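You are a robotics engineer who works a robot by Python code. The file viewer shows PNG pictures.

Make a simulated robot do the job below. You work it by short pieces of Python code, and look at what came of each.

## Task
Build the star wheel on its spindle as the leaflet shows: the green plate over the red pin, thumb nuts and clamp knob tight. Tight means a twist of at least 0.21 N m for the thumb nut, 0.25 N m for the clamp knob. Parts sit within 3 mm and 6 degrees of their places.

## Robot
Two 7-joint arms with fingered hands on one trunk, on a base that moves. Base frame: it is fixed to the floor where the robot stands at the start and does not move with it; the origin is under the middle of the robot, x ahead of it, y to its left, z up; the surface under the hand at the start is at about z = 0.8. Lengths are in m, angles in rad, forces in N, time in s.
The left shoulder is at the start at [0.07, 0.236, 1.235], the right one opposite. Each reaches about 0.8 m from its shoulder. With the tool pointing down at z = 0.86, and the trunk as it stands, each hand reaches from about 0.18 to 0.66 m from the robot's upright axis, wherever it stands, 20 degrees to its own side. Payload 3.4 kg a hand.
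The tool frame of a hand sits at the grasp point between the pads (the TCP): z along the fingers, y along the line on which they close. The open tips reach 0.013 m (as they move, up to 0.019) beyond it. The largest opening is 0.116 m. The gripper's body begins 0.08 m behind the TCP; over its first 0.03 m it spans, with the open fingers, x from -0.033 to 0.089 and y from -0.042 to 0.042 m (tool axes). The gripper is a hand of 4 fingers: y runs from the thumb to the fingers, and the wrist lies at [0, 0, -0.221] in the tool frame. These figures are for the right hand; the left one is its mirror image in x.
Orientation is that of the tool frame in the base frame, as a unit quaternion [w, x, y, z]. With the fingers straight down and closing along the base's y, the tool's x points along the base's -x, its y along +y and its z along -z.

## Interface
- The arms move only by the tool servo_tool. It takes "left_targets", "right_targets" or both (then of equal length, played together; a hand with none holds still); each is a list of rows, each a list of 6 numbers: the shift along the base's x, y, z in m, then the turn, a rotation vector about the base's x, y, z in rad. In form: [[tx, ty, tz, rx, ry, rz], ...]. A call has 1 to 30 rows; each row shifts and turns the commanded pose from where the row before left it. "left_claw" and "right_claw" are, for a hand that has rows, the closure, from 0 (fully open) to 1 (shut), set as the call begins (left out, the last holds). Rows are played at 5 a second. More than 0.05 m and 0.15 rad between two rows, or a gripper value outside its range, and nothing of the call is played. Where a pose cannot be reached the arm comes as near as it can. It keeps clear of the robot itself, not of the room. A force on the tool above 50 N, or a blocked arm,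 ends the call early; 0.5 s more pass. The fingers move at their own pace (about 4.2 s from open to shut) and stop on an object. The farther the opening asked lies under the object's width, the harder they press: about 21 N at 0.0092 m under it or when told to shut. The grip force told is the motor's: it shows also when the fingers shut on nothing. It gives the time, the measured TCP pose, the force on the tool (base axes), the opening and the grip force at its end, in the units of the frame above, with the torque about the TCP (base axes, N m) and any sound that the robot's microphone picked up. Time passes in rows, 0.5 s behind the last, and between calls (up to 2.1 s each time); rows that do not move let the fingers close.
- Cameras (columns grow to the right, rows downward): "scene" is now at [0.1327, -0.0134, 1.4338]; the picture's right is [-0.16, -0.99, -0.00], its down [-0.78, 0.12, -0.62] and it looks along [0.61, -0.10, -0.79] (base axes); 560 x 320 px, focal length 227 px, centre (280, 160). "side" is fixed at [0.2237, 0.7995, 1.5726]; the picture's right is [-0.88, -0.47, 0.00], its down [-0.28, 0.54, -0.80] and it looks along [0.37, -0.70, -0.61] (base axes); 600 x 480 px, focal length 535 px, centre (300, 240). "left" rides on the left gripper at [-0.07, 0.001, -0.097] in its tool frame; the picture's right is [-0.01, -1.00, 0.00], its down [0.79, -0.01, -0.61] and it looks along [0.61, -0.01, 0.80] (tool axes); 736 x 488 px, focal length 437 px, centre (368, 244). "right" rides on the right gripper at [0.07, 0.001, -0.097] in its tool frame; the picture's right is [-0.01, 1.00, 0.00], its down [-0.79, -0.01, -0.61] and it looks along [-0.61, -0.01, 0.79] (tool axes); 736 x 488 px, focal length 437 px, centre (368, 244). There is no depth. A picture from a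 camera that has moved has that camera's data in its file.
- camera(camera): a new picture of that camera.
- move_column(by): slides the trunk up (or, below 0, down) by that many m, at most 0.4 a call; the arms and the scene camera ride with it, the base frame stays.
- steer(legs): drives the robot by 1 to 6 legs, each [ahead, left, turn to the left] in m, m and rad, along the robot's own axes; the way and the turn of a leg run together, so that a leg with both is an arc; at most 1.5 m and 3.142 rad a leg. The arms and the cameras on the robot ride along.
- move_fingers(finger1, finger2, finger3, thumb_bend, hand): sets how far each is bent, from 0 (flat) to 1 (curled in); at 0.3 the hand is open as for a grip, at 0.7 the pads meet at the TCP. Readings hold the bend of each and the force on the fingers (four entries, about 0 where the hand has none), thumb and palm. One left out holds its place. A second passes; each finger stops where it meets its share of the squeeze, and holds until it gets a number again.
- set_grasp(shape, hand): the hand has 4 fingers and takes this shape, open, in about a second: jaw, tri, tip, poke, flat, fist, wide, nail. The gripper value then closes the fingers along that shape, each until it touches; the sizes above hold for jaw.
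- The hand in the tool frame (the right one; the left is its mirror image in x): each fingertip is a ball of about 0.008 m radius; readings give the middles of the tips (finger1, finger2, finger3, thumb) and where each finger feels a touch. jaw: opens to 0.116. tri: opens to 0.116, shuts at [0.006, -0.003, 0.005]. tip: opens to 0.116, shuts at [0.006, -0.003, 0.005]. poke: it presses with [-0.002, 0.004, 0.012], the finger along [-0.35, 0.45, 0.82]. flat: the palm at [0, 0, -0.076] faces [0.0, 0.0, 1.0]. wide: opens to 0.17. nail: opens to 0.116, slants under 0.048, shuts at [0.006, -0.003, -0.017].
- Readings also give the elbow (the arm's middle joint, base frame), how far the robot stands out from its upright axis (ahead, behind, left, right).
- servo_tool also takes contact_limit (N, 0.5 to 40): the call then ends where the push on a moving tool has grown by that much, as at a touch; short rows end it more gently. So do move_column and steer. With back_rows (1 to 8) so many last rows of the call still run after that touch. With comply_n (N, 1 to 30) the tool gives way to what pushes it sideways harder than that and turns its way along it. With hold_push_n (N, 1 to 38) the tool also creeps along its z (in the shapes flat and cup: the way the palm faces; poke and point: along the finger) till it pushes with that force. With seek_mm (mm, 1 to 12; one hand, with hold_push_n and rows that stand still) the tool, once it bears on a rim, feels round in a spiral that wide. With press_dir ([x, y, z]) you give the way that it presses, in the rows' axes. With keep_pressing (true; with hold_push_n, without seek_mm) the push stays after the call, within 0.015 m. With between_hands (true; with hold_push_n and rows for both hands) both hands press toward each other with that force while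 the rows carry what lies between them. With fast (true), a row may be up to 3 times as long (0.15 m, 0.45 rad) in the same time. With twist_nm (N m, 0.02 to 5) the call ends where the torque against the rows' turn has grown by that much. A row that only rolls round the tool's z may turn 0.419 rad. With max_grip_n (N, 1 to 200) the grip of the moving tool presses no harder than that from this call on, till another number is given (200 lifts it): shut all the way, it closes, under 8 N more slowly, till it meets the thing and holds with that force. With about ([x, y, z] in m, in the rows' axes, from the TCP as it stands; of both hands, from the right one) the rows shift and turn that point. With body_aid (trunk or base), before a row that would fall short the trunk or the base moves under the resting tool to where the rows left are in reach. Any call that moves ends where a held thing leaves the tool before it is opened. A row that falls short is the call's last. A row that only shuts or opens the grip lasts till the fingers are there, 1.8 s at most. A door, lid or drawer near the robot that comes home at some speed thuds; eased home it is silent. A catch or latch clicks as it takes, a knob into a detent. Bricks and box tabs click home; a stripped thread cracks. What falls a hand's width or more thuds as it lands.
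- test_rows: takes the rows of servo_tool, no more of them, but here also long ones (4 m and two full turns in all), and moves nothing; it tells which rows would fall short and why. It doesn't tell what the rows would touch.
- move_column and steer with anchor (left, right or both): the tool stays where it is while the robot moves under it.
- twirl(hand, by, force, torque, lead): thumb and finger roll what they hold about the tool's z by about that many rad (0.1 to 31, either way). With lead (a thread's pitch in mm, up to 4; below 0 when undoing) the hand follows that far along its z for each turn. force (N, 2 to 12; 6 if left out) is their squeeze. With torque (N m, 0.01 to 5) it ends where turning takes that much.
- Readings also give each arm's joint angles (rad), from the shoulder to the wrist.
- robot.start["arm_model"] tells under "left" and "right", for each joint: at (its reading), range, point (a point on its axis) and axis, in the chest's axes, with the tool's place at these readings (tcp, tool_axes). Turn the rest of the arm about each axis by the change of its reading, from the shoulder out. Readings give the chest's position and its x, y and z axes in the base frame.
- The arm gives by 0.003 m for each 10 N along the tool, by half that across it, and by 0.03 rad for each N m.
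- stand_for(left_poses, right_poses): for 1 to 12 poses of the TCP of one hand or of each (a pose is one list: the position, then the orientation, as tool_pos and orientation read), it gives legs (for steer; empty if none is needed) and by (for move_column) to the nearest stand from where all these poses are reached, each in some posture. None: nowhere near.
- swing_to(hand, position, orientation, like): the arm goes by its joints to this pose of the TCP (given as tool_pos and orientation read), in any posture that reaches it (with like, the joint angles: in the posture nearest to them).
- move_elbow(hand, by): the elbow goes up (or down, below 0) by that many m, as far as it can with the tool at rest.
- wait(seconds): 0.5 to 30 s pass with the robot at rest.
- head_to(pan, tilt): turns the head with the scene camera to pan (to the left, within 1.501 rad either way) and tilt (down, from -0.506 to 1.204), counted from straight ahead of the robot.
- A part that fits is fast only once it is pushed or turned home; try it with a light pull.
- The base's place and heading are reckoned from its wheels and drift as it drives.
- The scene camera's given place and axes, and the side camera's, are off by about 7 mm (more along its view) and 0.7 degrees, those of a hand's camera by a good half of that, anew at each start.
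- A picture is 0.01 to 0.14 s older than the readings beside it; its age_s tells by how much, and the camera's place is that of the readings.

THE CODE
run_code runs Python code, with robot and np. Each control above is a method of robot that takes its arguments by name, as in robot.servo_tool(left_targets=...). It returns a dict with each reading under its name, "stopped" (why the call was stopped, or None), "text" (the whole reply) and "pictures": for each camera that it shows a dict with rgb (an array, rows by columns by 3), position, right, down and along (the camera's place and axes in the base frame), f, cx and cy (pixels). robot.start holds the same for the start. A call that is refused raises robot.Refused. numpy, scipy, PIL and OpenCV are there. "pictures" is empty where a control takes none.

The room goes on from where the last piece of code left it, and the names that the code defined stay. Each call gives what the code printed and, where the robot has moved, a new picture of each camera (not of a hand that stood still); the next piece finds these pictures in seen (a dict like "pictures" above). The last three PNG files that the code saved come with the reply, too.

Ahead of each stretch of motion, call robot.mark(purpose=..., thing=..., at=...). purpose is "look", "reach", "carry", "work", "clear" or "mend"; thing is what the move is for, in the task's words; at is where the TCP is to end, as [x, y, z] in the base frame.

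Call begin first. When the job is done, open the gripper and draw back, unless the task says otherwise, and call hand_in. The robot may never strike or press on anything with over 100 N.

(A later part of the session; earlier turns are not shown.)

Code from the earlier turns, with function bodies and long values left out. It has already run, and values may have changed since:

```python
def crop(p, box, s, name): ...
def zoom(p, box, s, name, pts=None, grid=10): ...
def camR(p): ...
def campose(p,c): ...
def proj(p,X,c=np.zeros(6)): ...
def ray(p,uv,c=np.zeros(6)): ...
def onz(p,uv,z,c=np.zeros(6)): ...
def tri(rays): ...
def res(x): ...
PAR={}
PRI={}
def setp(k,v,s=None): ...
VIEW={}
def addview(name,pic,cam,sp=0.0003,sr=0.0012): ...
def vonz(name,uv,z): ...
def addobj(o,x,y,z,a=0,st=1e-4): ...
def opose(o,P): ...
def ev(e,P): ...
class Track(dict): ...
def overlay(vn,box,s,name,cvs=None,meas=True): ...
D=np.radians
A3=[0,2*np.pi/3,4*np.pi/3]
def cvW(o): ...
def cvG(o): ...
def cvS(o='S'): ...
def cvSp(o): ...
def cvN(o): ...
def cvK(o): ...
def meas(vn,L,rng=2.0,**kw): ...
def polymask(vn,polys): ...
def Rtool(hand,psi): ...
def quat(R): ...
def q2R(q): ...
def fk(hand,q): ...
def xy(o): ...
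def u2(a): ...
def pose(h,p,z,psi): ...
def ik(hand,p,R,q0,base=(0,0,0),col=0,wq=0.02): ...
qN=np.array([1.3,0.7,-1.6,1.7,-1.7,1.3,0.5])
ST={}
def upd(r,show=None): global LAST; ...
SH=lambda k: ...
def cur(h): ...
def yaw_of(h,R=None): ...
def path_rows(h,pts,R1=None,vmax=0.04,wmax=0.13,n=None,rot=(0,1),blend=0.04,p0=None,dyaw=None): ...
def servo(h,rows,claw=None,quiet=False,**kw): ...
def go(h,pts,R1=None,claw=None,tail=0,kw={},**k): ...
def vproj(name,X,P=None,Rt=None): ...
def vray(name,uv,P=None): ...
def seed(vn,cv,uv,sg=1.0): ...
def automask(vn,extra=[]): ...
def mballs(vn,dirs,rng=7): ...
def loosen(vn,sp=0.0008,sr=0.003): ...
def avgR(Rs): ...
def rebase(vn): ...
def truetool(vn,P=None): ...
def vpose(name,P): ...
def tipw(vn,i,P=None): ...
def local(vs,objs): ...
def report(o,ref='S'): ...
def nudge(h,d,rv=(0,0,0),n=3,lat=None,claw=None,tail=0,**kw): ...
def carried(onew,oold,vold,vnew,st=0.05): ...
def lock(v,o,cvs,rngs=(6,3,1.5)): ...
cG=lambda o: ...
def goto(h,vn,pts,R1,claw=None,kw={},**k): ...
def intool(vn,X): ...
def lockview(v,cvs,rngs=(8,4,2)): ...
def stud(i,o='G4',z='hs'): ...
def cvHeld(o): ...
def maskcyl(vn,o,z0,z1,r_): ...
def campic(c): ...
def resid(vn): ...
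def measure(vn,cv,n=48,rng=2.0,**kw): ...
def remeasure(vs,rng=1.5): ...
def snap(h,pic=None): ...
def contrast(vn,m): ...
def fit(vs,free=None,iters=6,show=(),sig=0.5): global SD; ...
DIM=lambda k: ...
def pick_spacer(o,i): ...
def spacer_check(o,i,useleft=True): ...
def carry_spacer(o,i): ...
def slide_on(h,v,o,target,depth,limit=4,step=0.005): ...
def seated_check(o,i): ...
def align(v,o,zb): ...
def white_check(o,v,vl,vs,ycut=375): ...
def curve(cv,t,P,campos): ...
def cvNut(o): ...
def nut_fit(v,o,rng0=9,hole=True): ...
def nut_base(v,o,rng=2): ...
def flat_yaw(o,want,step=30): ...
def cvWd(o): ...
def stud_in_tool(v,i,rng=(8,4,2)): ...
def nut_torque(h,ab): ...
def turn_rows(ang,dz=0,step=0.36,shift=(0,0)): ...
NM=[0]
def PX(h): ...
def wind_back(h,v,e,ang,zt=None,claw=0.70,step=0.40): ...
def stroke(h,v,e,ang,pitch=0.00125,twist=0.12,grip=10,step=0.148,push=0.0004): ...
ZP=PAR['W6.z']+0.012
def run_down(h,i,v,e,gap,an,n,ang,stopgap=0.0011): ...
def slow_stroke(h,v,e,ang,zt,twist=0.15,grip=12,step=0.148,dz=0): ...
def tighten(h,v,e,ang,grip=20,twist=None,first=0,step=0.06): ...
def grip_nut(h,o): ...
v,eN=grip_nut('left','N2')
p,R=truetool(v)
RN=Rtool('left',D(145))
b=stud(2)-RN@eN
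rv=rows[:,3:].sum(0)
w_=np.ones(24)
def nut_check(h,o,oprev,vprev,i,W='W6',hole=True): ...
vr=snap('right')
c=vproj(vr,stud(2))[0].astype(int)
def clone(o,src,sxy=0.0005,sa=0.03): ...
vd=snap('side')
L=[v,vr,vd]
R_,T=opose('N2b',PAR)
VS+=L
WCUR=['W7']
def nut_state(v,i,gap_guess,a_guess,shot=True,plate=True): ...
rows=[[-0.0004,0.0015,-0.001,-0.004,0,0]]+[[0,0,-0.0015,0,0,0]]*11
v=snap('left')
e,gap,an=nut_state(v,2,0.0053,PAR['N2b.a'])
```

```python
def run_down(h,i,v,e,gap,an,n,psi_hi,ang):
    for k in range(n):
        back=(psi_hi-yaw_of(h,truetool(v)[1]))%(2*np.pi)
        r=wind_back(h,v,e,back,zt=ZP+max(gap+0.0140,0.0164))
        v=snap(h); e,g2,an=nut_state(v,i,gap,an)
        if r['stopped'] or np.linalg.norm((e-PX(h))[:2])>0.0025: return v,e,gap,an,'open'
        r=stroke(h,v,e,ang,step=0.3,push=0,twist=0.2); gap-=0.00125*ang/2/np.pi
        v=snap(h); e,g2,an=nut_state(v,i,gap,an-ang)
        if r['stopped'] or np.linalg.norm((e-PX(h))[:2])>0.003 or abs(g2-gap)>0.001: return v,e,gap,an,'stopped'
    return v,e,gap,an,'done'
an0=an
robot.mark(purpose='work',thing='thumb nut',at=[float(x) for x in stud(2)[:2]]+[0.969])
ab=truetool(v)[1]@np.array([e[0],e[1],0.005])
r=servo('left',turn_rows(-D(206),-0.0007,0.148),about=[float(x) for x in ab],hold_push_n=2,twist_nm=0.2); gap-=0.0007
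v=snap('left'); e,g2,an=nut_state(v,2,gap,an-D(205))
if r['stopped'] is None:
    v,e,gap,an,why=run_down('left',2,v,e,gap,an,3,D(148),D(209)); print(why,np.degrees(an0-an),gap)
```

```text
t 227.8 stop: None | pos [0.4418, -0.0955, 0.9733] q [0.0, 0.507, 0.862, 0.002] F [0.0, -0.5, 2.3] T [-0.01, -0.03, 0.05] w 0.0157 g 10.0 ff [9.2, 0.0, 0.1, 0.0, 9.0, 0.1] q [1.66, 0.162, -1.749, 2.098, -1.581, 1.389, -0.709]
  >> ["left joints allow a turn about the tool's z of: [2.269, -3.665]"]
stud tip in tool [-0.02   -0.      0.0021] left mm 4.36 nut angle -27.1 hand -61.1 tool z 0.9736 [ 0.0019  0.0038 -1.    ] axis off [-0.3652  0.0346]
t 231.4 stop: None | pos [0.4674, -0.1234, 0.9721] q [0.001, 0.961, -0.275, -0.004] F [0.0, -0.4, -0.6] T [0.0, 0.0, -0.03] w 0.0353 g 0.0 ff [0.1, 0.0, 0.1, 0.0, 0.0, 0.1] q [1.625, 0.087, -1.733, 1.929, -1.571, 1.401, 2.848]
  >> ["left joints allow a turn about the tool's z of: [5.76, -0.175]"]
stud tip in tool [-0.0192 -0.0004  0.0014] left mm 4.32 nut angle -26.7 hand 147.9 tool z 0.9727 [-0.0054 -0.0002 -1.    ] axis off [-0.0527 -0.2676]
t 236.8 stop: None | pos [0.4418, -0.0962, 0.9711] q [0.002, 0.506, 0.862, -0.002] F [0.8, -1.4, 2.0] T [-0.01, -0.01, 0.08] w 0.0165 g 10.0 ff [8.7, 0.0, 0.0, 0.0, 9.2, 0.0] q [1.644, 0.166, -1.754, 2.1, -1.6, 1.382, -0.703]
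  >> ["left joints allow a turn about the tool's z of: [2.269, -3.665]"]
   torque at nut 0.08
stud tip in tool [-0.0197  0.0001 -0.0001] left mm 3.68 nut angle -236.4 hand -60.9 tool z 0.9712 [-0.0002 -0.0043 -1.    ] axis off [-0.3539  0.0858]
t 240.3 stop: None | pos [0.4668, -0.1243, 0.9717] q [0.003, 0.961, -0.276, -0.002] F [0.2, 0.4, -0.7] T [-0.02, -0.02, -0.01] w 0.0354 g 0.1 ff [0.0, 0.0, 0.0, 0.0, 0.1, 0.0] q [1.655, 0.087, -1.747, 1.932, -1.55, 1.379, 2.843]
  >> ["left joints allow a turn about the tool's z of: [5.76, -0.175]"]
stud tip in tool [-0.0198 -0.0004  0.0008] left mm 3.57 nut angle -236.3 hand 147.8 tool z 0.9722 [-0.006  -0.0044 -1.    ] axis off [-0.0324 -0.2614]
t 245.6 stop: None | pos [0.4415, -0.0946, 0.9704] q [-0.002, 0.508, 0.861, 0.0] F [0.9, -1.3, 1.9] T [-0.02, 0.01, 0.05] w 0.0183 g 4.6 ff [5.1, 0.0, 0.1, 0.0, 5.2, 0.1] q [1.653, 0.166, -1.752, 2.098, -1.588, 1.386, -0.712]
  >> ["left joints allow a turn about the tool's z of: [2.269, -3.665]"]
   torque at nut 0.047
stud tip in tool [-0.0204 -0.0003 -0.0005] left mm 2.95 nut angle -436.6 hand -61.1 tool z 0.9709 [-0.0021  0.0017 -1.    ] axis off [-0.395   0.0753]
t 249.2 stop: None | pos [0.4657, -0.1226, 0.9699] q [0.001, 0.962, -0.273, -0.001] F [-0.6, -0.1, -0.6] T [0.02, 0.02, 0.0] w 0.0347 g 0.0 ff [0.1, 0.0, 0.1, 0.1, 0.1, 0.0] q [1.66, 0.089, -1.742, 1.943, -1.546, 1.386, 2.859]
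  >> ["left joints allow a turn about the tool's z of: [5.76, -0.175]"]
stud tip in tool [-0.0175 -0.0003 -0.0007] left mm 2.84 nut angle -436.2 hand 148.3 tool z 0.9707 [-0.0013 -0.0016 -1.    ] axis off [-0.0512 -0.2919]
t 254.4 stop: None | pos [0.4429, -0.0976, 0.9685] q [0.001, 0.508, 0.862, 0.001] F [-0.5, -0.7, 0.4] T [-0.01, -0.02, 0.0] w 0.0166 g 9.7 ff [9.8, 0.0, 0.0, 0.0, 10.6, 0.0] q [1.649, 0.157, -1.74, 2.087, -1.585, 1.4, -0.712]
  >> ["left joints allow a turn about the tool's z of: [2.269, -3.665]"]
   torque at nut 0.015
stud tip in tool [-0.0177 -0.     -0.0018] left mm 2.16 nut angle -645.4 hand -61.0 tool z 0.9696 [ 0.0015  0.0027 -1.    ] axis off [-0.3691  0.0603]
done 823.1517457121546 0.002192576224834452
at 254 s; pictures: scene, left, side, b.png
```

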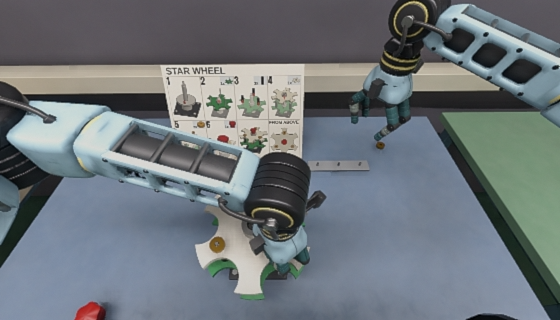

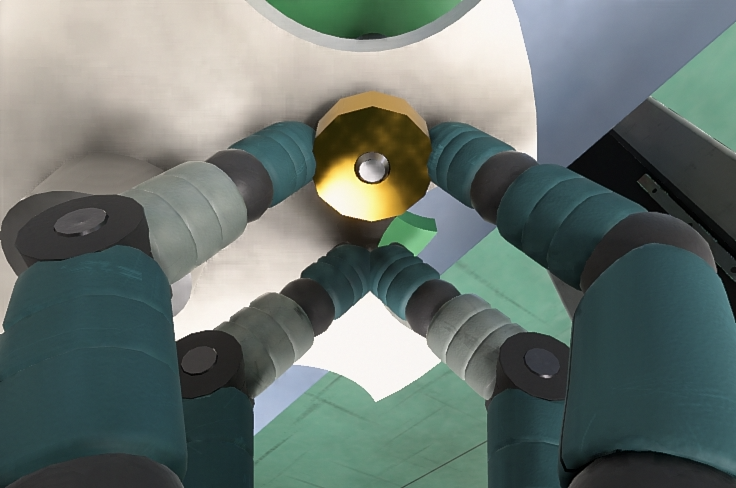

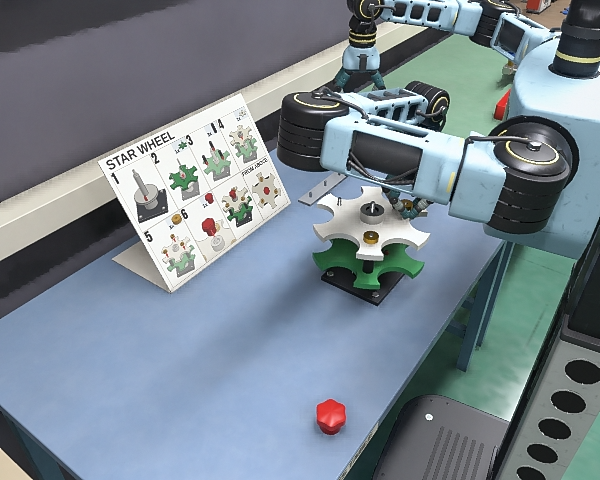

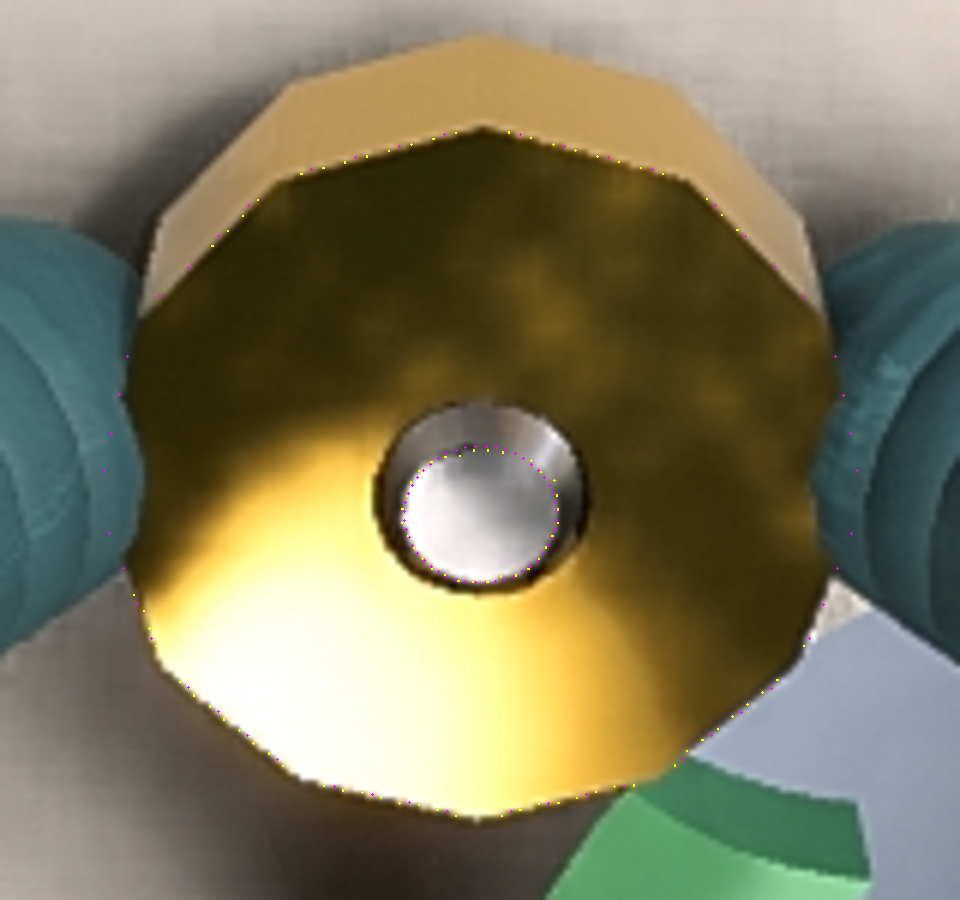

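```python
v,e,gap,an,why=run_down('left',2,v,e,gap,an,2,D(148),D(209)); print(why,np.degrees(an0-an),gap)
def cw(h,y0): return -((y0-yaw_of(h)+0.2)%(2*np.pi)-0.2)
if why=='done':
    r=wind_back('left',v,e,(D(148)-yaw_of('left',truetool(v)[1]))%(2*np.pi),zt=ZP+0.0162)
    v=snap('left'); e,g2,an=nut_state(v,2,gap,an); y0=yaw_of('left')
    r=slow_stroke('left',v,e,D(203),ZP+0.0152,dz=-0.0005,twist=0.15); dy=cw('left',y0); gap+=0.00125*dy/2/np.pi
    v=snap('left'); e,g2,an=nut_state(v,2,gap,an+dy); print(np.degrees(dy),np.degrees(an0-an))
```

```text
t 258.1 stop: None | pos [0.4681, -0.1224, 0.9707] q [0.0, 0.961, -0.275, -0.001] F [-0.3, 0.0, -1.1] T [-0.01, -0.03, 0.01] w 0.0357 g 0.0 ff [0.0, 0.0, 0.1, 0.1, 0.1, 0.0] q [1.662, 0.086, -1.738, 1.934, -1.541, 1.389, 2.847]
  >> ["left joints allow a turn about the tool's z of: [5.76, -0.175]"]
stud tip in tool [-0.0198  0.0003 -0.0012] left mm 2.18 nut angle -645.9 hand 148.0 tool z 0.9702 [-0.0017  0.0008 -1.    ] axis off [-0.0673 -0.3624]
t 263.8 stop: None | pos [0.4415, -0.0961, 0.9689] q [0.0, 0.507, 0.862, 0.001] F [0.1, 1.7, 0.9] T [0.02, 0.01, 0.07] w 0.0173 g 10.3 ff [8.8, 0.1, 0.0, 0.0, 7.6, 0.0] q [1.656, 0.161, -1.742, 2.096, -1.58, 1.396, -0.707]
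  >> ["left joints allow a turn about the tool's z of: [2.269, -3.665]"]
   torque at nut 0.053
stud tip in tool [-0.0197  0.0002 -0.0022] left mm 1.48 nut angle -844.3 hand -60.9 tool z 0.9693 [ 0.0003  0.0026 -1.    ] axis off [-0.3594  0.0032]
t 267.4 stop: None | pos [0.4673, -0.1231, 0.9708] q [-0.001, 0.961, -0.276, -0.004] F [0.2, -0.3, -0.1] T [0.0, 0.0, 0.04] w 0.0345 g 0.0 ff [0.0, 0.1, 0.0, 0.0, 0.0, 0.0] q [1.662, 0.086, -1.738, 1.934, -1.539, 1.393, 2.845]
  >> ["left joints allow a turn about the tool's z of: [5.76, -0.175]"]
stud tip in tool [-0.0189  0.0002  0.0003] left mm 1.48 nut angle -843.9 hand 147.8 tool z 0.9715 [-0.0042  0.004  -1.    ] axis off [ 0.0197 -0.3502]
t 272.9 stop: None | pos [0.4417, -0.0958, 0.9701] q [0.001, 0.509, 0.861, 0.0] F [3.7, -1.2, -0.2] T [0.01, -0.04, 0.05] w 0.0161 g 9.8 ff [9.5, 0.0, 0.0, 0.0, 7.7, 0.1] q [1.651, 0.166, -1.737, 2.103, -1.585, 1.398, -0.709]
  >> ["left joints allow a turn about the tool's z of: [2.269, -3.665]"]
   torque at nut -0.001
stud tip in tool [-0.0195  0.0005 -0.001 ] left mm 0.71 nut angle -1052.5 hand -61.1 tool z 0.9703 [ 0.0008 -0.0011 -1.    ] axis off [-0.4623 -0.0262]
done 1230.1849257380088 0.0007411873359455631
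t 276.6 stop: None | pos [0.4693, -0.1226, 0.9705] q [0.0, 0.961, -0.275, -0.001] F [-0.3, 0.2, 0.9] T [0.01, 0.0, -0.01] w 0.0354 g 0.1 ff [0.0, 0.0, 0.0, 0.0, 0.0, 0.0] q [1.649, 0.089, -1.735, 1.934, -1.555, 1.396, 2.845]
  >> ["left joints allow a turn about the tool's z of: [5.76, -0.175]"]
stud tip in tool [-0.0205  0.0008 -0.0012] left mm 0.79 nut angle -1052.6 hand 147.9 tool z 0.9702 [ 0.0005 -0.     -1.    ] axis off [-0.021 -0.349]
t 283.3 stop: None | pos [0.4416, -0.0975, 0.9672] q [0.0, 0.462, 0.887, 0.0] F [5.2, 0.3, -0.4] T [0.03, -0.01, 0.13] w 0.0158 g 11.7 ff [11.8, 0.1, 0.0, 0.1, 8.2, 0.0] q [1.658, 0.155, -1.747, 2.101, -1.583, 1.386, -0.593]
  >> ["left joints allow a turn about the tool's z of: [2.269, -3.491]"]
   torque at nut 0.046
stud tip in tool [-0.0189  0.0004 -0.0028] left mm 0.11 nut angle -1262.3 hand -55.0 tool z 0.9686 [ 0.0005 -0.0007 -1.    ] axis off [-0.4412 -0.0202]
-203.08805897512397 1440.024976652743
at 283 s; pictures: scene, left, side, b.png
```

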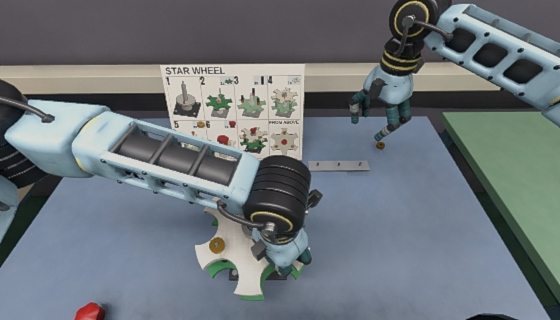

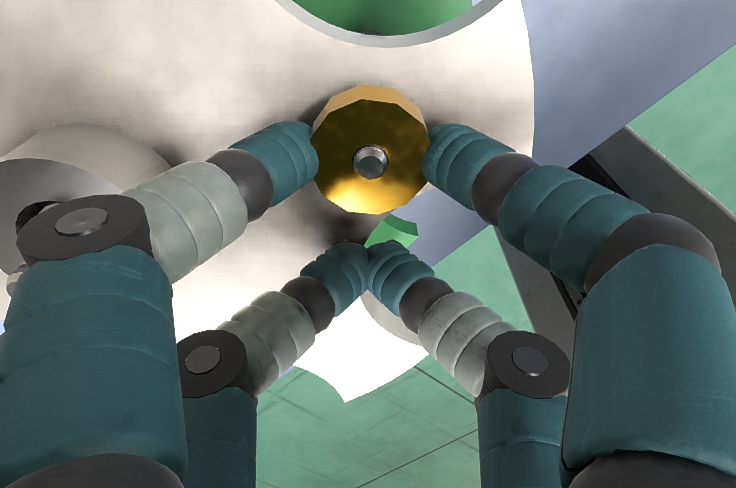

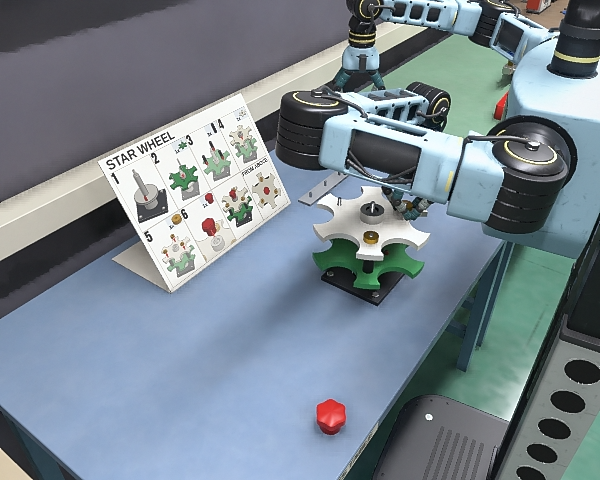

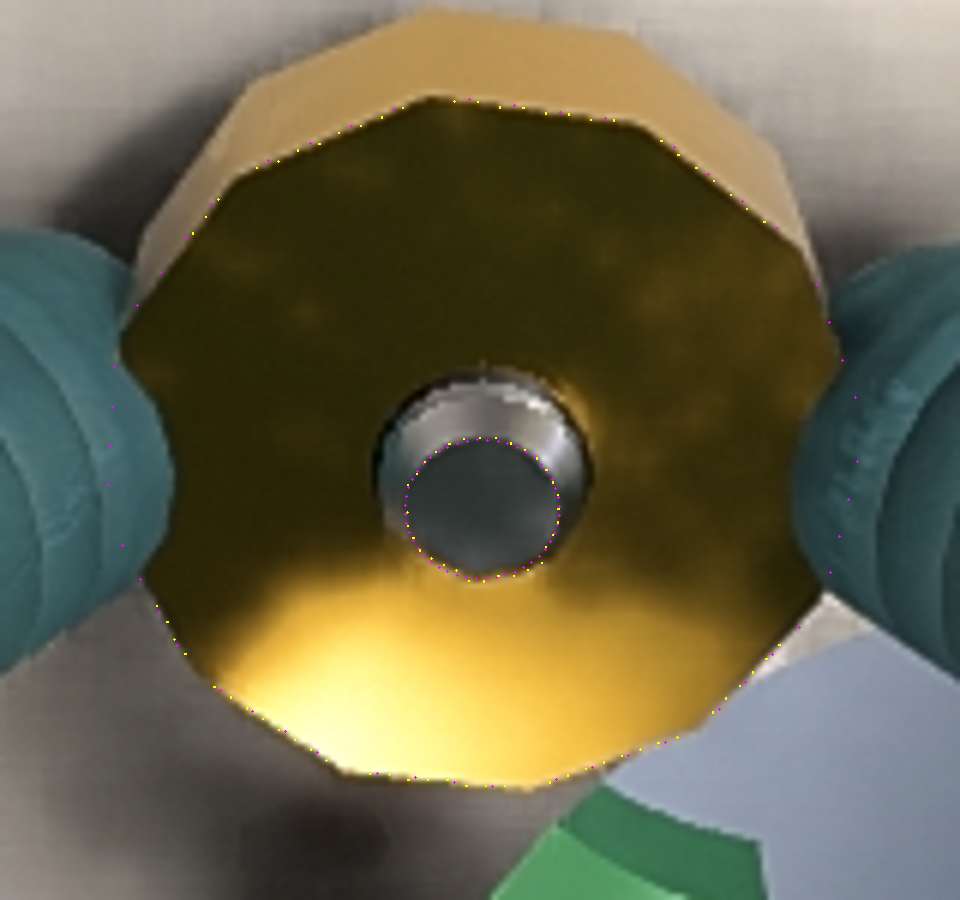

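```python
y0=yaw_of('left'); ab=truetool(v)[1]@np.array([e[0],e[1],0.005])
rows=[[0.0008,0,0.0002,0,0,-0.05]]+[[0,0,0,0,0,-0.1]]*14
r=servo('left',rows,about=[float(x) for x in ab],twist_nm=0.1); print(nut_torque('left',[e[0],e[1],0.005])); dy=cw('left',y0)
v=snap('left'); e,g2,an=nut_state(v,2,0.0,an+dy+D(4)); print(np.degrees(dy),np.degrees(an0-an))
```

```text
t 286.9 stop: None | pos [0.4651, -0.1002, 0.9694] q [-0.002, 0.933, 0.36, 0.0] F [0.8, -2.1, -0.1] T [0.05, -0.08, 0.16] w 0.0158 g 12.3 ff [10.8, 0.0, 0.1, 0.0, 9.0, 0.0] q [1.648, 0.168, -1.74, 2.021, -1.573, 1.398, -2.129]
  >> ["left joints allow a turn about the tool's z of: [0.698, -5.061]"]
0.12075972514108341
stud tip in tool [-0.0188 -0.0002 -0.0022] left mm 0.0 nut angle -1340.6 hand -137.8 tool z 0.9692 [-0.0016  0.0033 -1.    ] axis off [ 0.0012 -0.0531]
-82.7756070540681 1518.291126130189
at 287 s; pictures: scene, left, side, b.png
```

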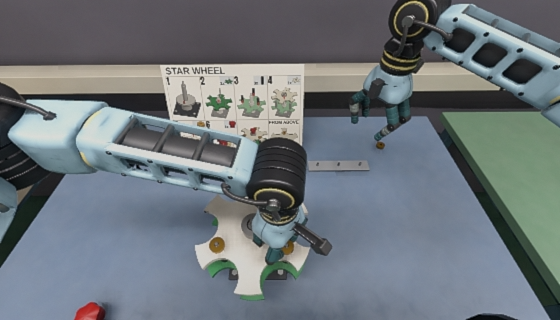

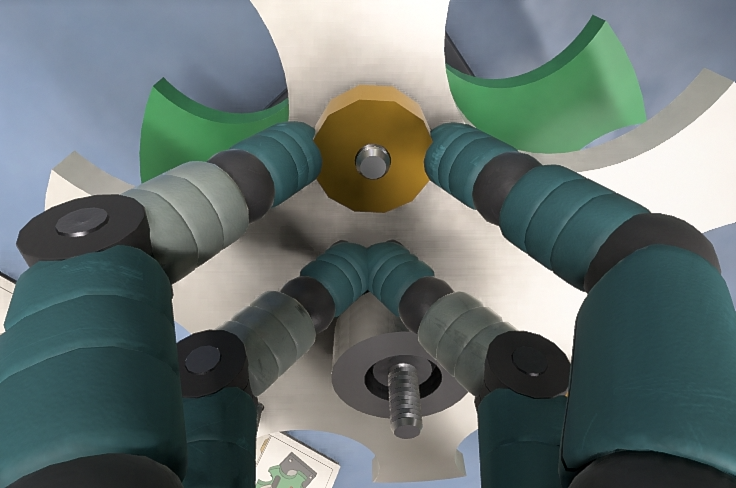

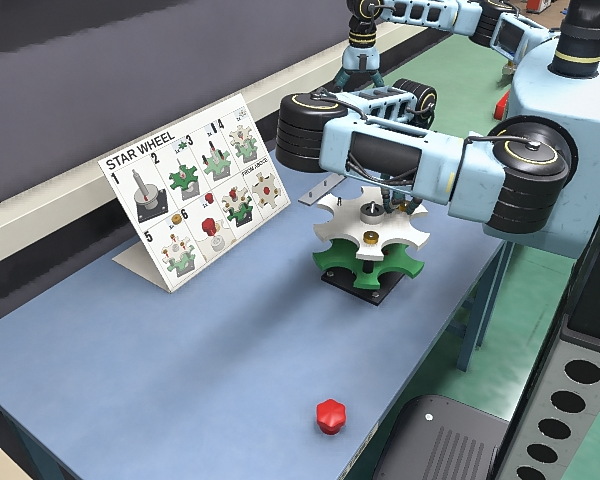

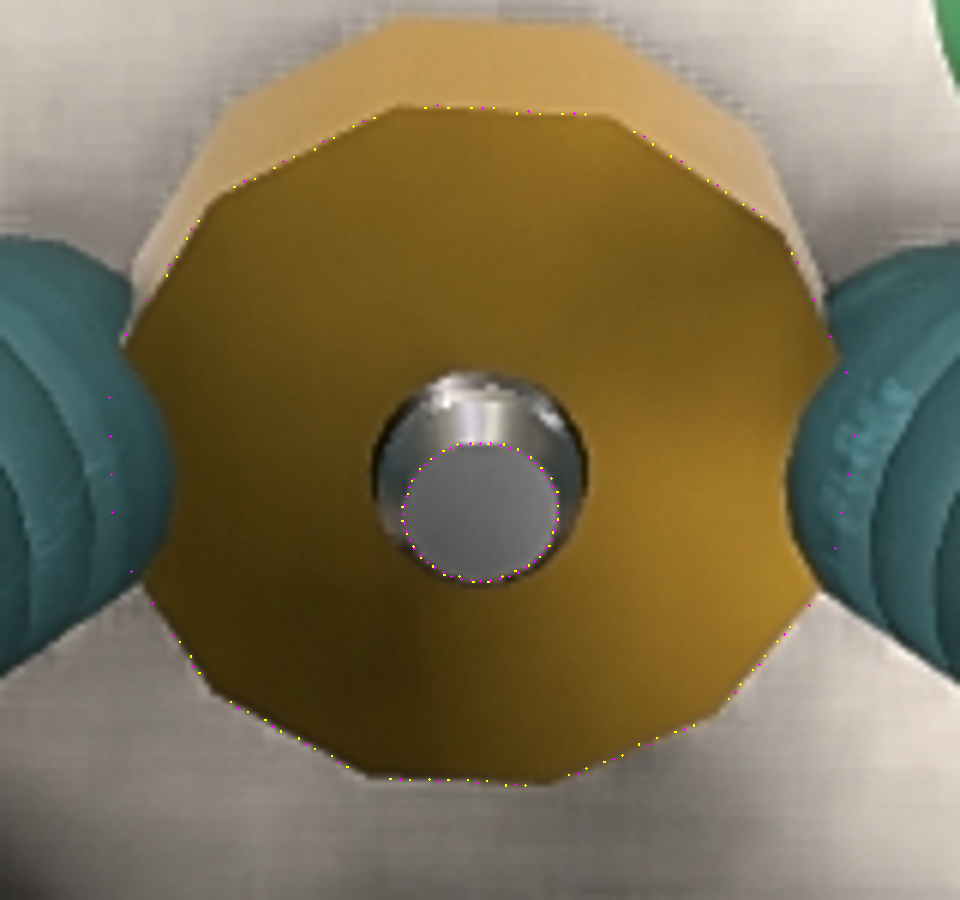

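```python
tq=tighten('left',v,e,0.21,first=1,twist=0.3)
v=snap('left'); e,g2,an=nut_state(v,2,0,an-D(9)); print(np.degrees(an0-an))
```

```text
t 288.6 stop: None | pos [0.4678, -0.1033, 0.9679] q [-0.001, 0.965, 0.262, 0.001] F [1.0, -3.4, -0.7] T [0.04, -0.16, 0.27] w 0.0151 g 19.7 ff [19.9, 0.1, 0.0, 0.1, 16.1, 0.1] q [1.646, 0.161, -1.738, 2.009, -1.573, 1.4, -2.34]
  >> ["left joints allow a turn about the tool's z of: [0.524, -5.411]"]
   torque at nut 0.205
stud tip in tool [-0.019   0.     -0.0022] left mm -0.05 nut angle -1351.0 hand -149.6 tool z 0.9692 [ 0.0008  0.0032 -1.    ] axis off [ 0.0751 -0.1064]
1528.7592009339266
at 289 s; pictures: scene, left, side, b.png
```

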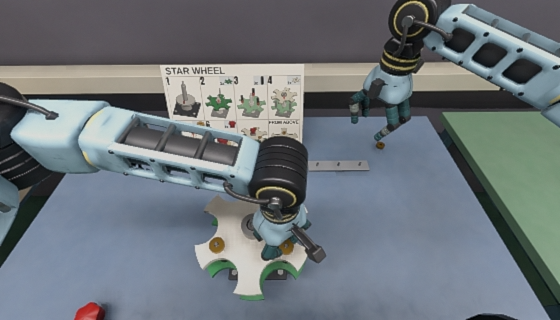

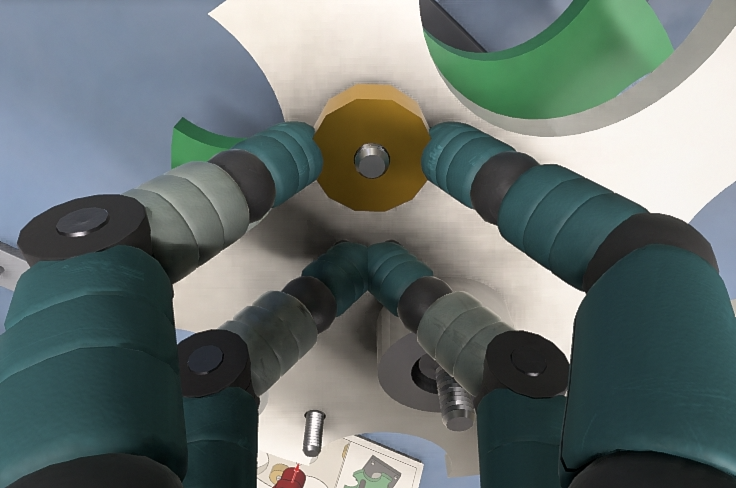

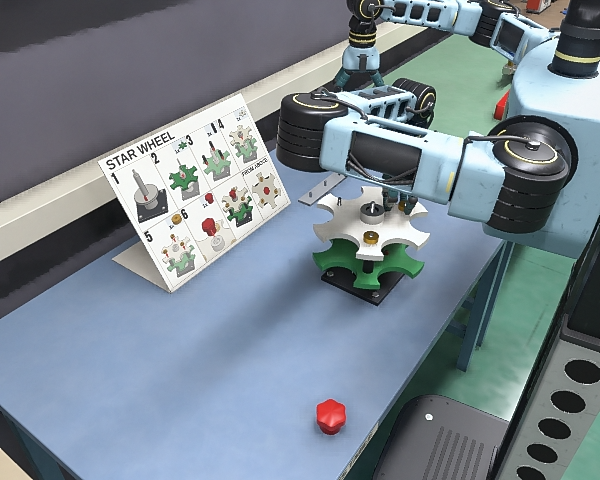

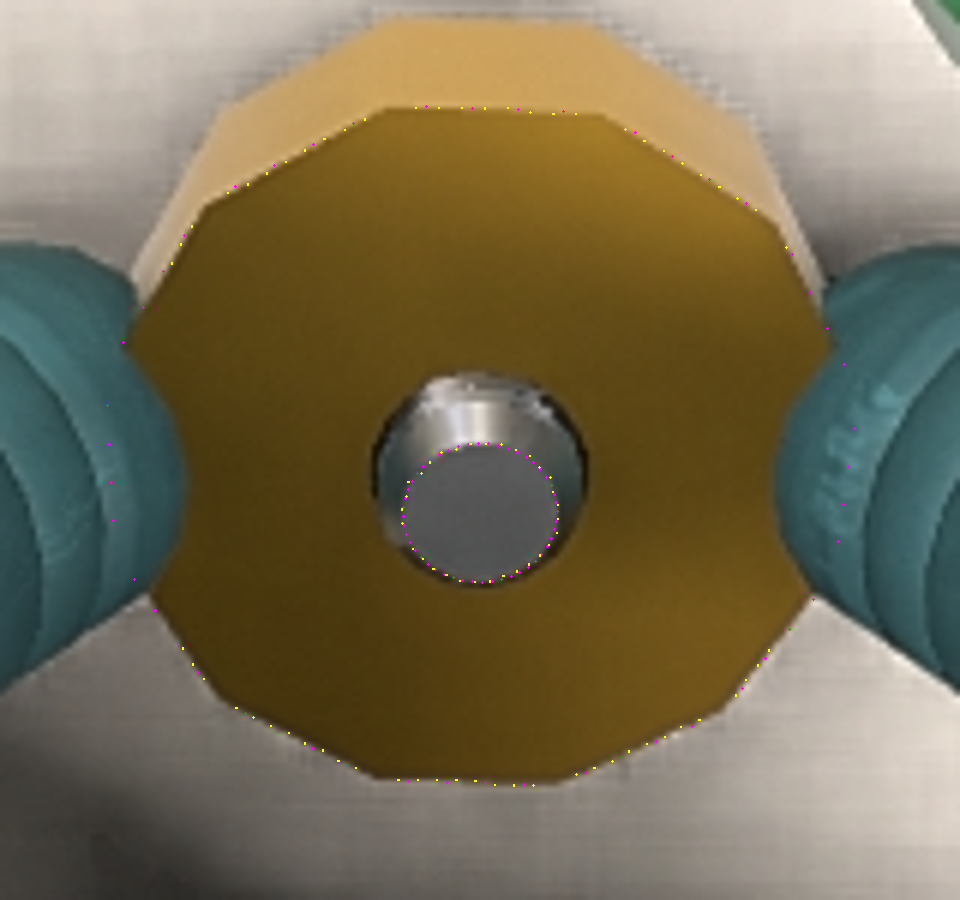

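```python
tq=tighten('left',v,e,0.26,twist=0.25)
v=snap('left'); e,g2,an=nut_state(v,2,0,an-D(12)); print(np.degrees(an0-an),ST['left_bend'],ST['left_fingertips'])
```

```text
t 290.2 stop: None | pos [0.4692, -0.1078, 0.9683] q [0.0, 0.991, 0.135, 0.001] F [1.1, -3.6, -0.1] T [-0.01, -0.08, 0.37] w 0.0151 g 19.8 ff [21.1, 0.0, 0.0, 0.0, 18.1, 0.0] q [1.644, 0.147, -1.737, 1.99, -1.574, 1.403, -2.606]
  >> ["left joints allow a turn about the tool's z of: [0.349, -5.585]"]
   torque at nut 0.299
stud tip in tool [-0.0194  0.0001 -0.0021] left mm -0.03 nut angle -1362.0 hand -164.5 tool z 0.9694 [ 0.0049  0.0026 -1.    ] axis off [ 0.1056 -0.1244]
1539.691727111986 [0.63, 0.71, 0.72, 0.61] [[-0.0188, 0.0194, 0.0036], [0.0191, 0.0061, 0.0047], [0.0188, -0.0045, 0.0047], [-0.019, -0.019, 0.0042]]
at 290 s; pictures: scene, left, side, b.png
```

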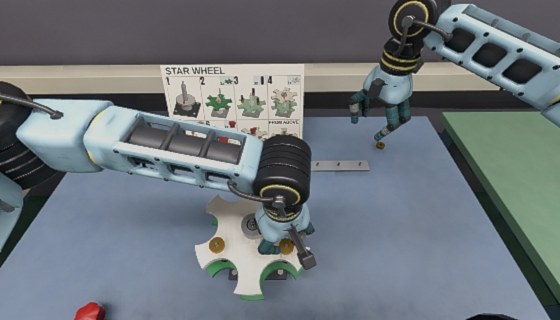

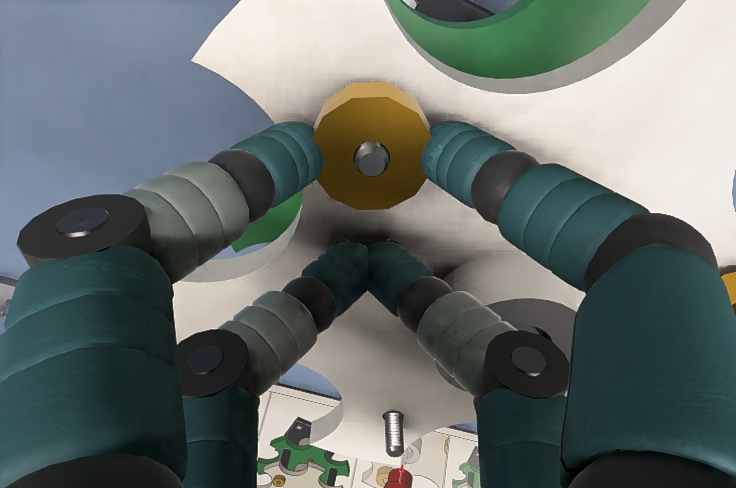

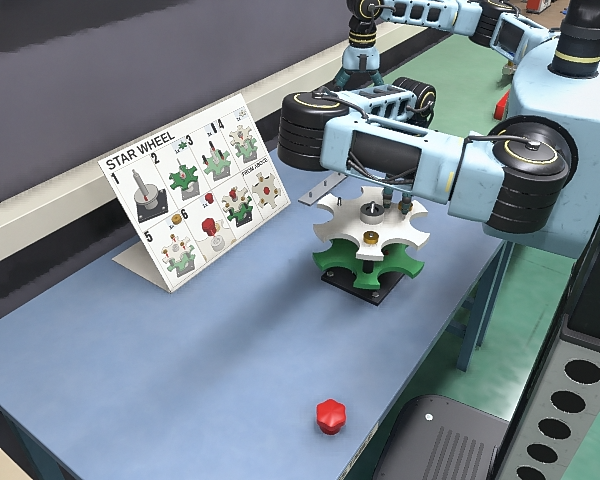

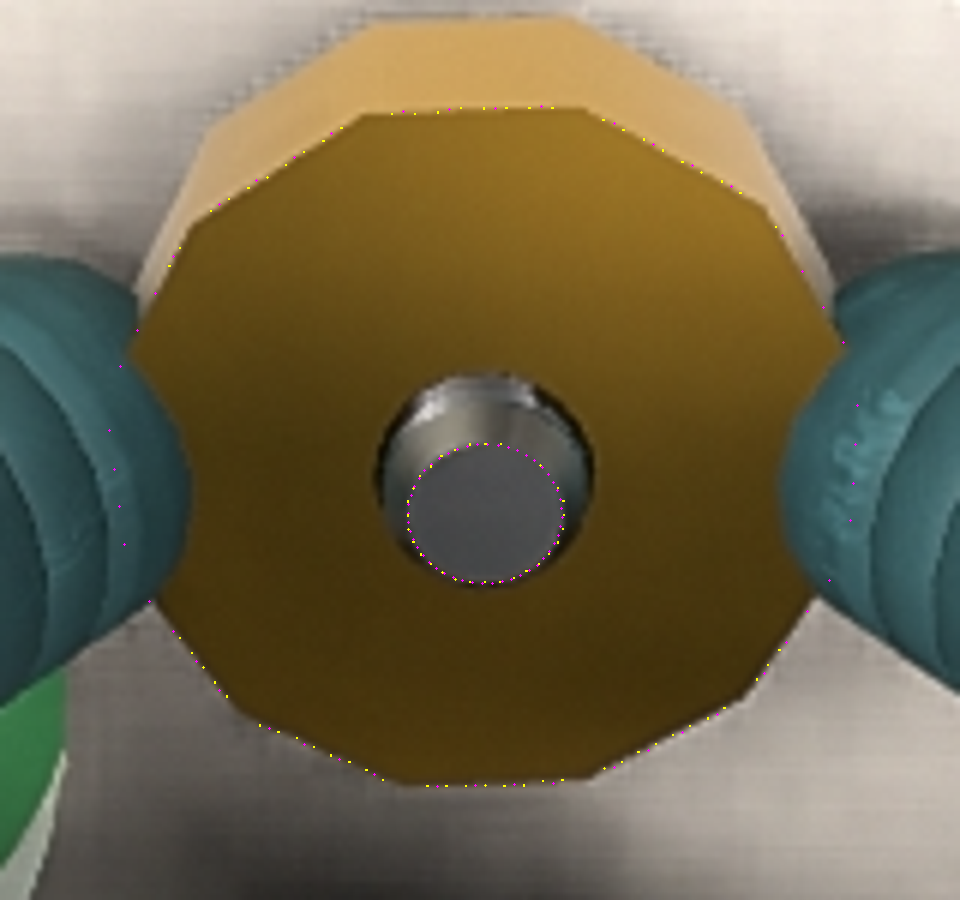

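```python
p,R=truetool(v); robot.mark(purpose='clear',thing='thumb nut',at=[0.51,0.28,1.02])
r=upd(robot.move_fingers(finger1=0.565,thumb_bend=0.565,hand='left'),'left'); print(ST['left_fingertips'])
v2=snap('left'); nut_state(v2,2,0,an)
def yaw_rows(h,v,pts,dpsi,n,skip=2,**k):
    p,R=truetool(v); rows=np.array(path_rows(h,pts,None,p0=p,n=n,**k)); w_=np.ones(n); w_[:skip]=0; w_[skip]=.5; w_[-1]=.4; w_/=w_.sum()
    rows[:,5]=w_*dpsi; rows[max(skip-1,0),3:5]=np.cross(R[:,2],[0,0,-1])[:2]; return rows
if max(ST['left_finger forces'])<1:
    rows=yaw_rows('left',v2,[[p[0],p[1],1.045],[0.52,0.08,1.045],[0.51,0.28,1.02]],D(120),20,skip=4,blend=[0.03,0.08])
    print(robot.test_rows(left_targets=rows.tolist())['text'].split('\n')[0])
    r=servo('left',rows)
```

```text
t 291.4 stop: None | pos [0.47, -0.1068, 0.9699] q [-0.001, 0.992, 0.129, 0.001] F [-0.2, -1.0, 0.0] T [0.01, 0.0, -0.02] w 0.0426 g 0.0 ff [0.0, 0.0, 0.0, 0.0, 0.1, 0.1] q [1.644, 0.147, -1.733, 1.99, -1.571, 1.403, -2.616]
[[-0.0195, 0.0286, 0.0049], [0.0191, 0.0061, 0.0047], [0.0188, -0.0045, 0.0047], [-0.0178, -0.0285, 0.004]]
stud tip in tool [-0.0188  0.0017 -0.0012] left mm -0.04 nut angle -1361.5 hand -165.0 tool z 0.9702 [ 0.0028  0.002  -1.    ] axis off [ 0.0991 -0.1368]
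every row is in reach
t 296.7 stop: None | pos [0.5075, 0.2797, 1.0201] q [0.004, 0.385, 0.923, 0.001] F [-0.9, -0.2, -0.1] T [0.0, 0.0, -0.01] w 0.0422 g 0.0 ff [0.0, 0.0, 0.0, 0.0, 0.0, 0.1] q [1.691, 1.63, -1.663, 2.327, -1.56, 1.587, -1.663]
  >> ["left joints allow a turn about the tool's z of: [1.222, -4.538]"]
at 297 s; pictures: scene, left, side, b.png
```

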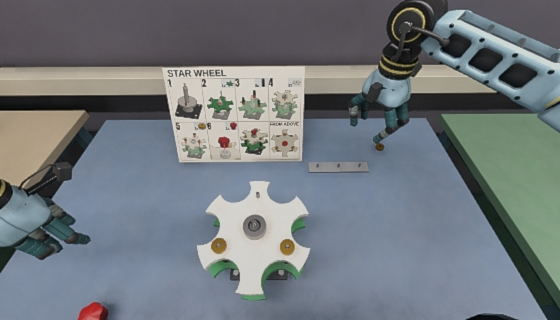

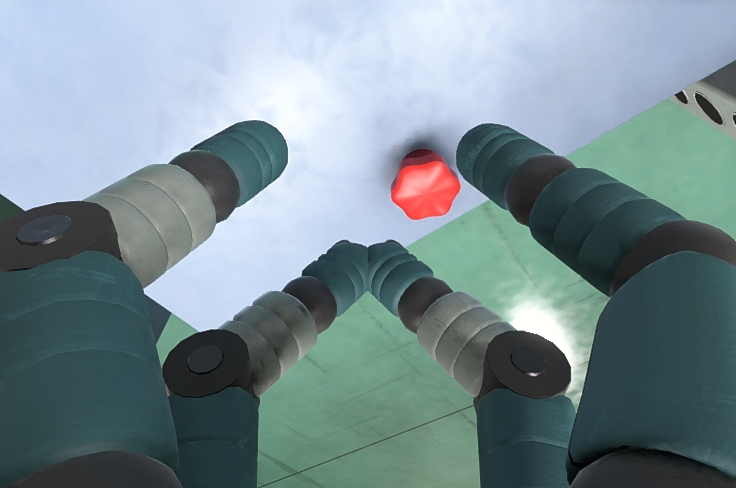

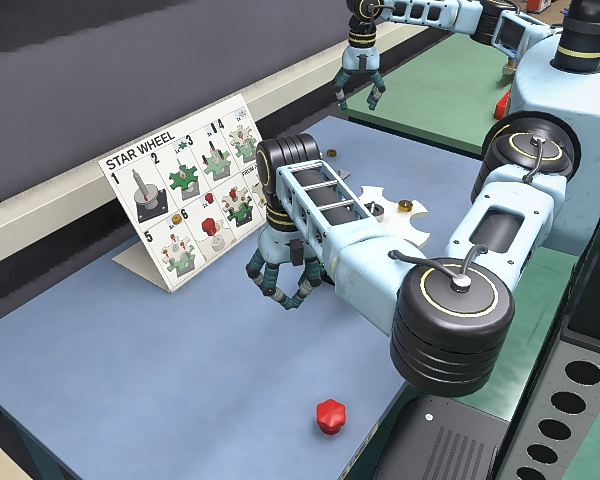

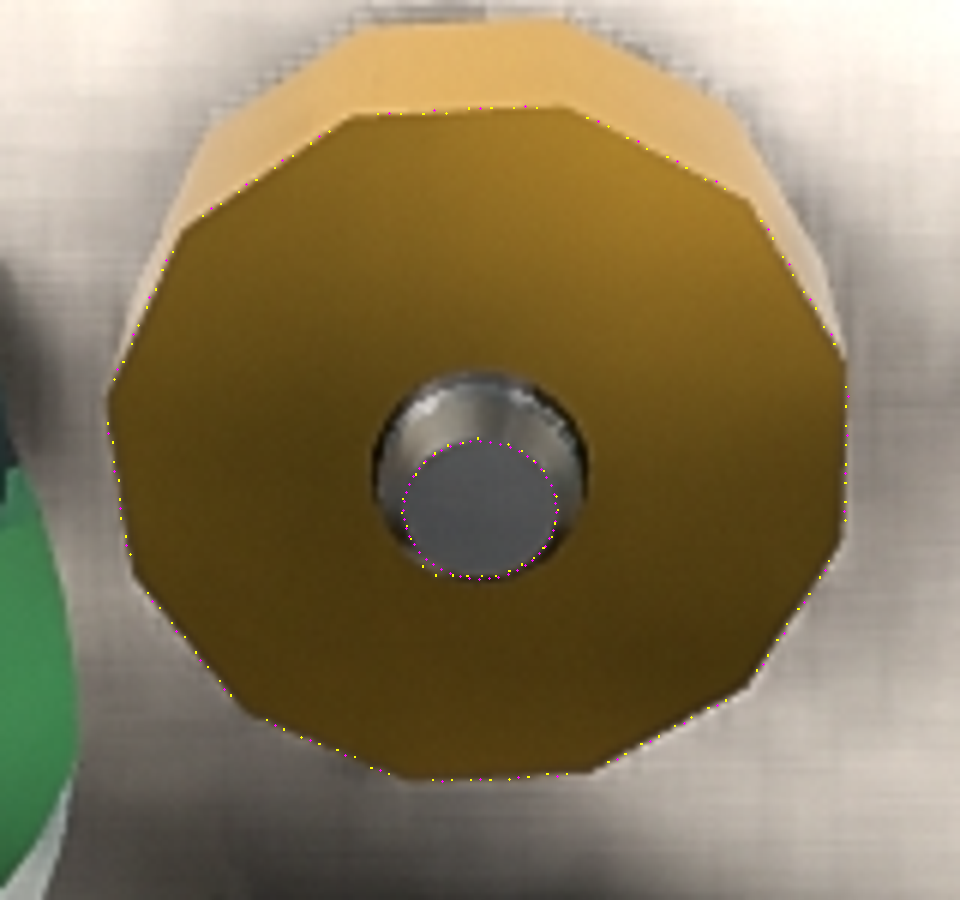

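```python
vr=snap('right'); vs=snap('scene'); vl=snap('left'); clone('W8','W7'); clone('G6','G5'); L=[vr,vs,vl]
for g_ in(3,1.5):
    meas(vr,cvWd('W8')[:2],g_); measure(vr,('star','G6','th'),240,g_,trange=lambda t:(t>4/6)|(t<0.06)); measure(vr,('sq','S','bh','bw','ba'),96,2,trange=lambda t:(t>0.87)|(t<0.1)); measure(vr,('sil','G6','rs',0,'hs-0.015','hs-0.002','rst'),20,2); measure(vr,('sil','S',0,0,'hsh+0.003','hsh+0.01','rtip'),12,2)
    meas(vs,cvWd('W8')[:3]+cvK('K'),min(g_,2)); measure(vs,('circ','N3',0,0,'nh*0.5','nr'),16,1.5); meas(vl,[(('lobe','K','kh'),72)],g_)
    fit(L,local(L,['W8','G6']))
VS+=L; fit(VS,iters=3,show=lambda k:k[0] in'kK' or k.startswith('N3')); report('W8','W7'); report('G6','G5'); WCUR[0]='W8'; stud.__defaults__=('G6','hs'); print(stud(0))
overlay(vl,(380,135,475,230),10,'a.png')
for base in[(0.18,-0.11,0.2),(0.19,-0.11,0.17)]:
    print(base)
    for h,pt,ps,q7 in[('right',np.r_[xy('N3')-0.019*u2(D(-20)),0.814],-20,-1),('right',np.r_[stud(0)[:2]-0.019*u2(D(160)),0.97],160,-2.8),('right',np.r_[stud(0)[:2]-0.019*u2(D(-150)),0.97],-150,2.8),('right',np.r_[stud(0)[:2]-0.019*u2(D(-60)),1.02],-60,1),('left',np.r_[xy('K'),0.83],60,0),('left',np.r_[xy('K'),1.0],60,0),('left',[0.46,0.15,1.03],100,1),('left',np.r_[xy('S'),1.03],160,2.8),('left',np.r_[xy('S'),1.0],-160,-2.8)]:
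        q,e_,er=ik(h,pt,Rtool(h,D(ps)),np.r_[qN[:6],q7],base); print(h,np.round(pt,3),ps,q.round(2),round(e_,4),round(er,3))
```

```text
edges 11064 median px 0.168
K.a=-1.0947(7.3)  K.rx=-0.0000(0.1)  K.ry=0.0000(0.1)  K.x=0.4110(0.2)  K.y=0.3196(0.2)  N3.a=-0.0351(78.7)  N3.rx=-0.0000(0.1)  N3.ry=-0.0000(0.1)  N3.x=0.7971(0.3)  N3.y=-0.5118(0.3)  kh=0.0340(0.3)  kl=0.0016(0.1)  kr=0.0239(0.1)
W8 bottom [ 0.5009 -0.053   0.9426] off mm [-0.0271 -0.3186] axis [-0.0009  0.0003  1.    ] turn deg 0.00802678765873654
G6 bottom [ 0.5005 -0.0527  0.8705] off mm [-0.2995 -0.1602] axis [0.0013 0.0006 1.    ] turn deg 0.00035626725155881047
[ 0.5776 -0.0654  0.9712]
(0.18, -0.11, 0.2)
right [ 0.779 -0.505  0.814] -20 [ 1.12  0.92 -1.53  0.78 -1.53  1.16 -1.18] 0.0 0.0
right [ 0.595 -0.072  0.97 ] 160 [ 1.46  0.48 -1.6   1.83 -1.68  1.52 -2.81] 0.0 0.0
right [ 0.594 -0.056  0.97 ] -150 [ 1.47  0.42 -1.6   1.78 -1.67  1.52  2.61] 0.0 0.0
right [ 0.568 -0.049  1.02 ] -60 [ 1.55  0.4  -1.53  1.86 -1.58  1.6   1.13] 0.0 0.0
left [0.411 0.32  0.83 ] 60 [ 1.13  1.56 -1.77  2.11 -1.95  1.03 -0.07] 0.0 0.0
left [0.411 0.32  1.   ] 60 [ 1.41  1.78 -1.48  2.33 -1.59  1.5  -0.17] 0.0 0.0
left [0.46 0.15 1.03] 100 [ 1.52  1.16 -1.46  2.41 -1.53  1.63  1.22] 0.0 0.0
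left [ 0.501 -0.052  1.03 ] 160 [ 1.57  0.33 -1.52  2.02 -1.55  1.62  2.72] 0.0 0.0
left [ 0.501 -0.052  1.   ] -160 [ 1.52  0.33 -1.57  2.02 -1.62  1.58 -2.87] 0.0 0.0
(0.19, -0.11, 0.17)
right [ 0.779 -0.505  0.814] -20 [ 1.13  0.91 -1.54  0.83 -1.55  1.16 -1.15] 0.0 0.0
right [ 0.595 -0.072  0.97 ] 160 [ 1.46  0.44 -1.6   1.83 -1.68  1.53 -2.8 ] 0.0 0.0
right [ 0.594 -0.056  0.97 ] -150 [ 1.47  0.38 -1.6   1.78 -1.67  1.52  2.63] 0.0 0.0
right [ 0.568 -0.049  1.02 ] -60 [ 1.55  0.36 -1.53  1.86 -1.58  1.6   1.15] 0.0 0.0
left [0.411 0.32  0.83 ] 60 [ 1.11  1.63 -1.79  2.15 -1.96  1.   -0.06] 0.0 0.0
left [0.411 0.32  1.   ] 60 [ 1.4   1.88 -1.48  2.38 -1.59  1.49 -0.19] 0.0 0.0
left [0.46 0.15 1.03] 100 [ 1.51  1.24 -1.45  2.47 -1.53  1.63  1.23] 0.0 0.0
left [ 0.501 -0.052  1.03 ] 160 [ 1.56  0.37 -1.52  2.08 -1.55  1.62  2.77] 0.0 0.0
left [ 0.501 -0.052  1.   ] -160 [ 1.51  0.37 -1.57  2.08 -1.63  1.58 -2.82] 0.0 0.0
at 297 s; pictures: a.png
```

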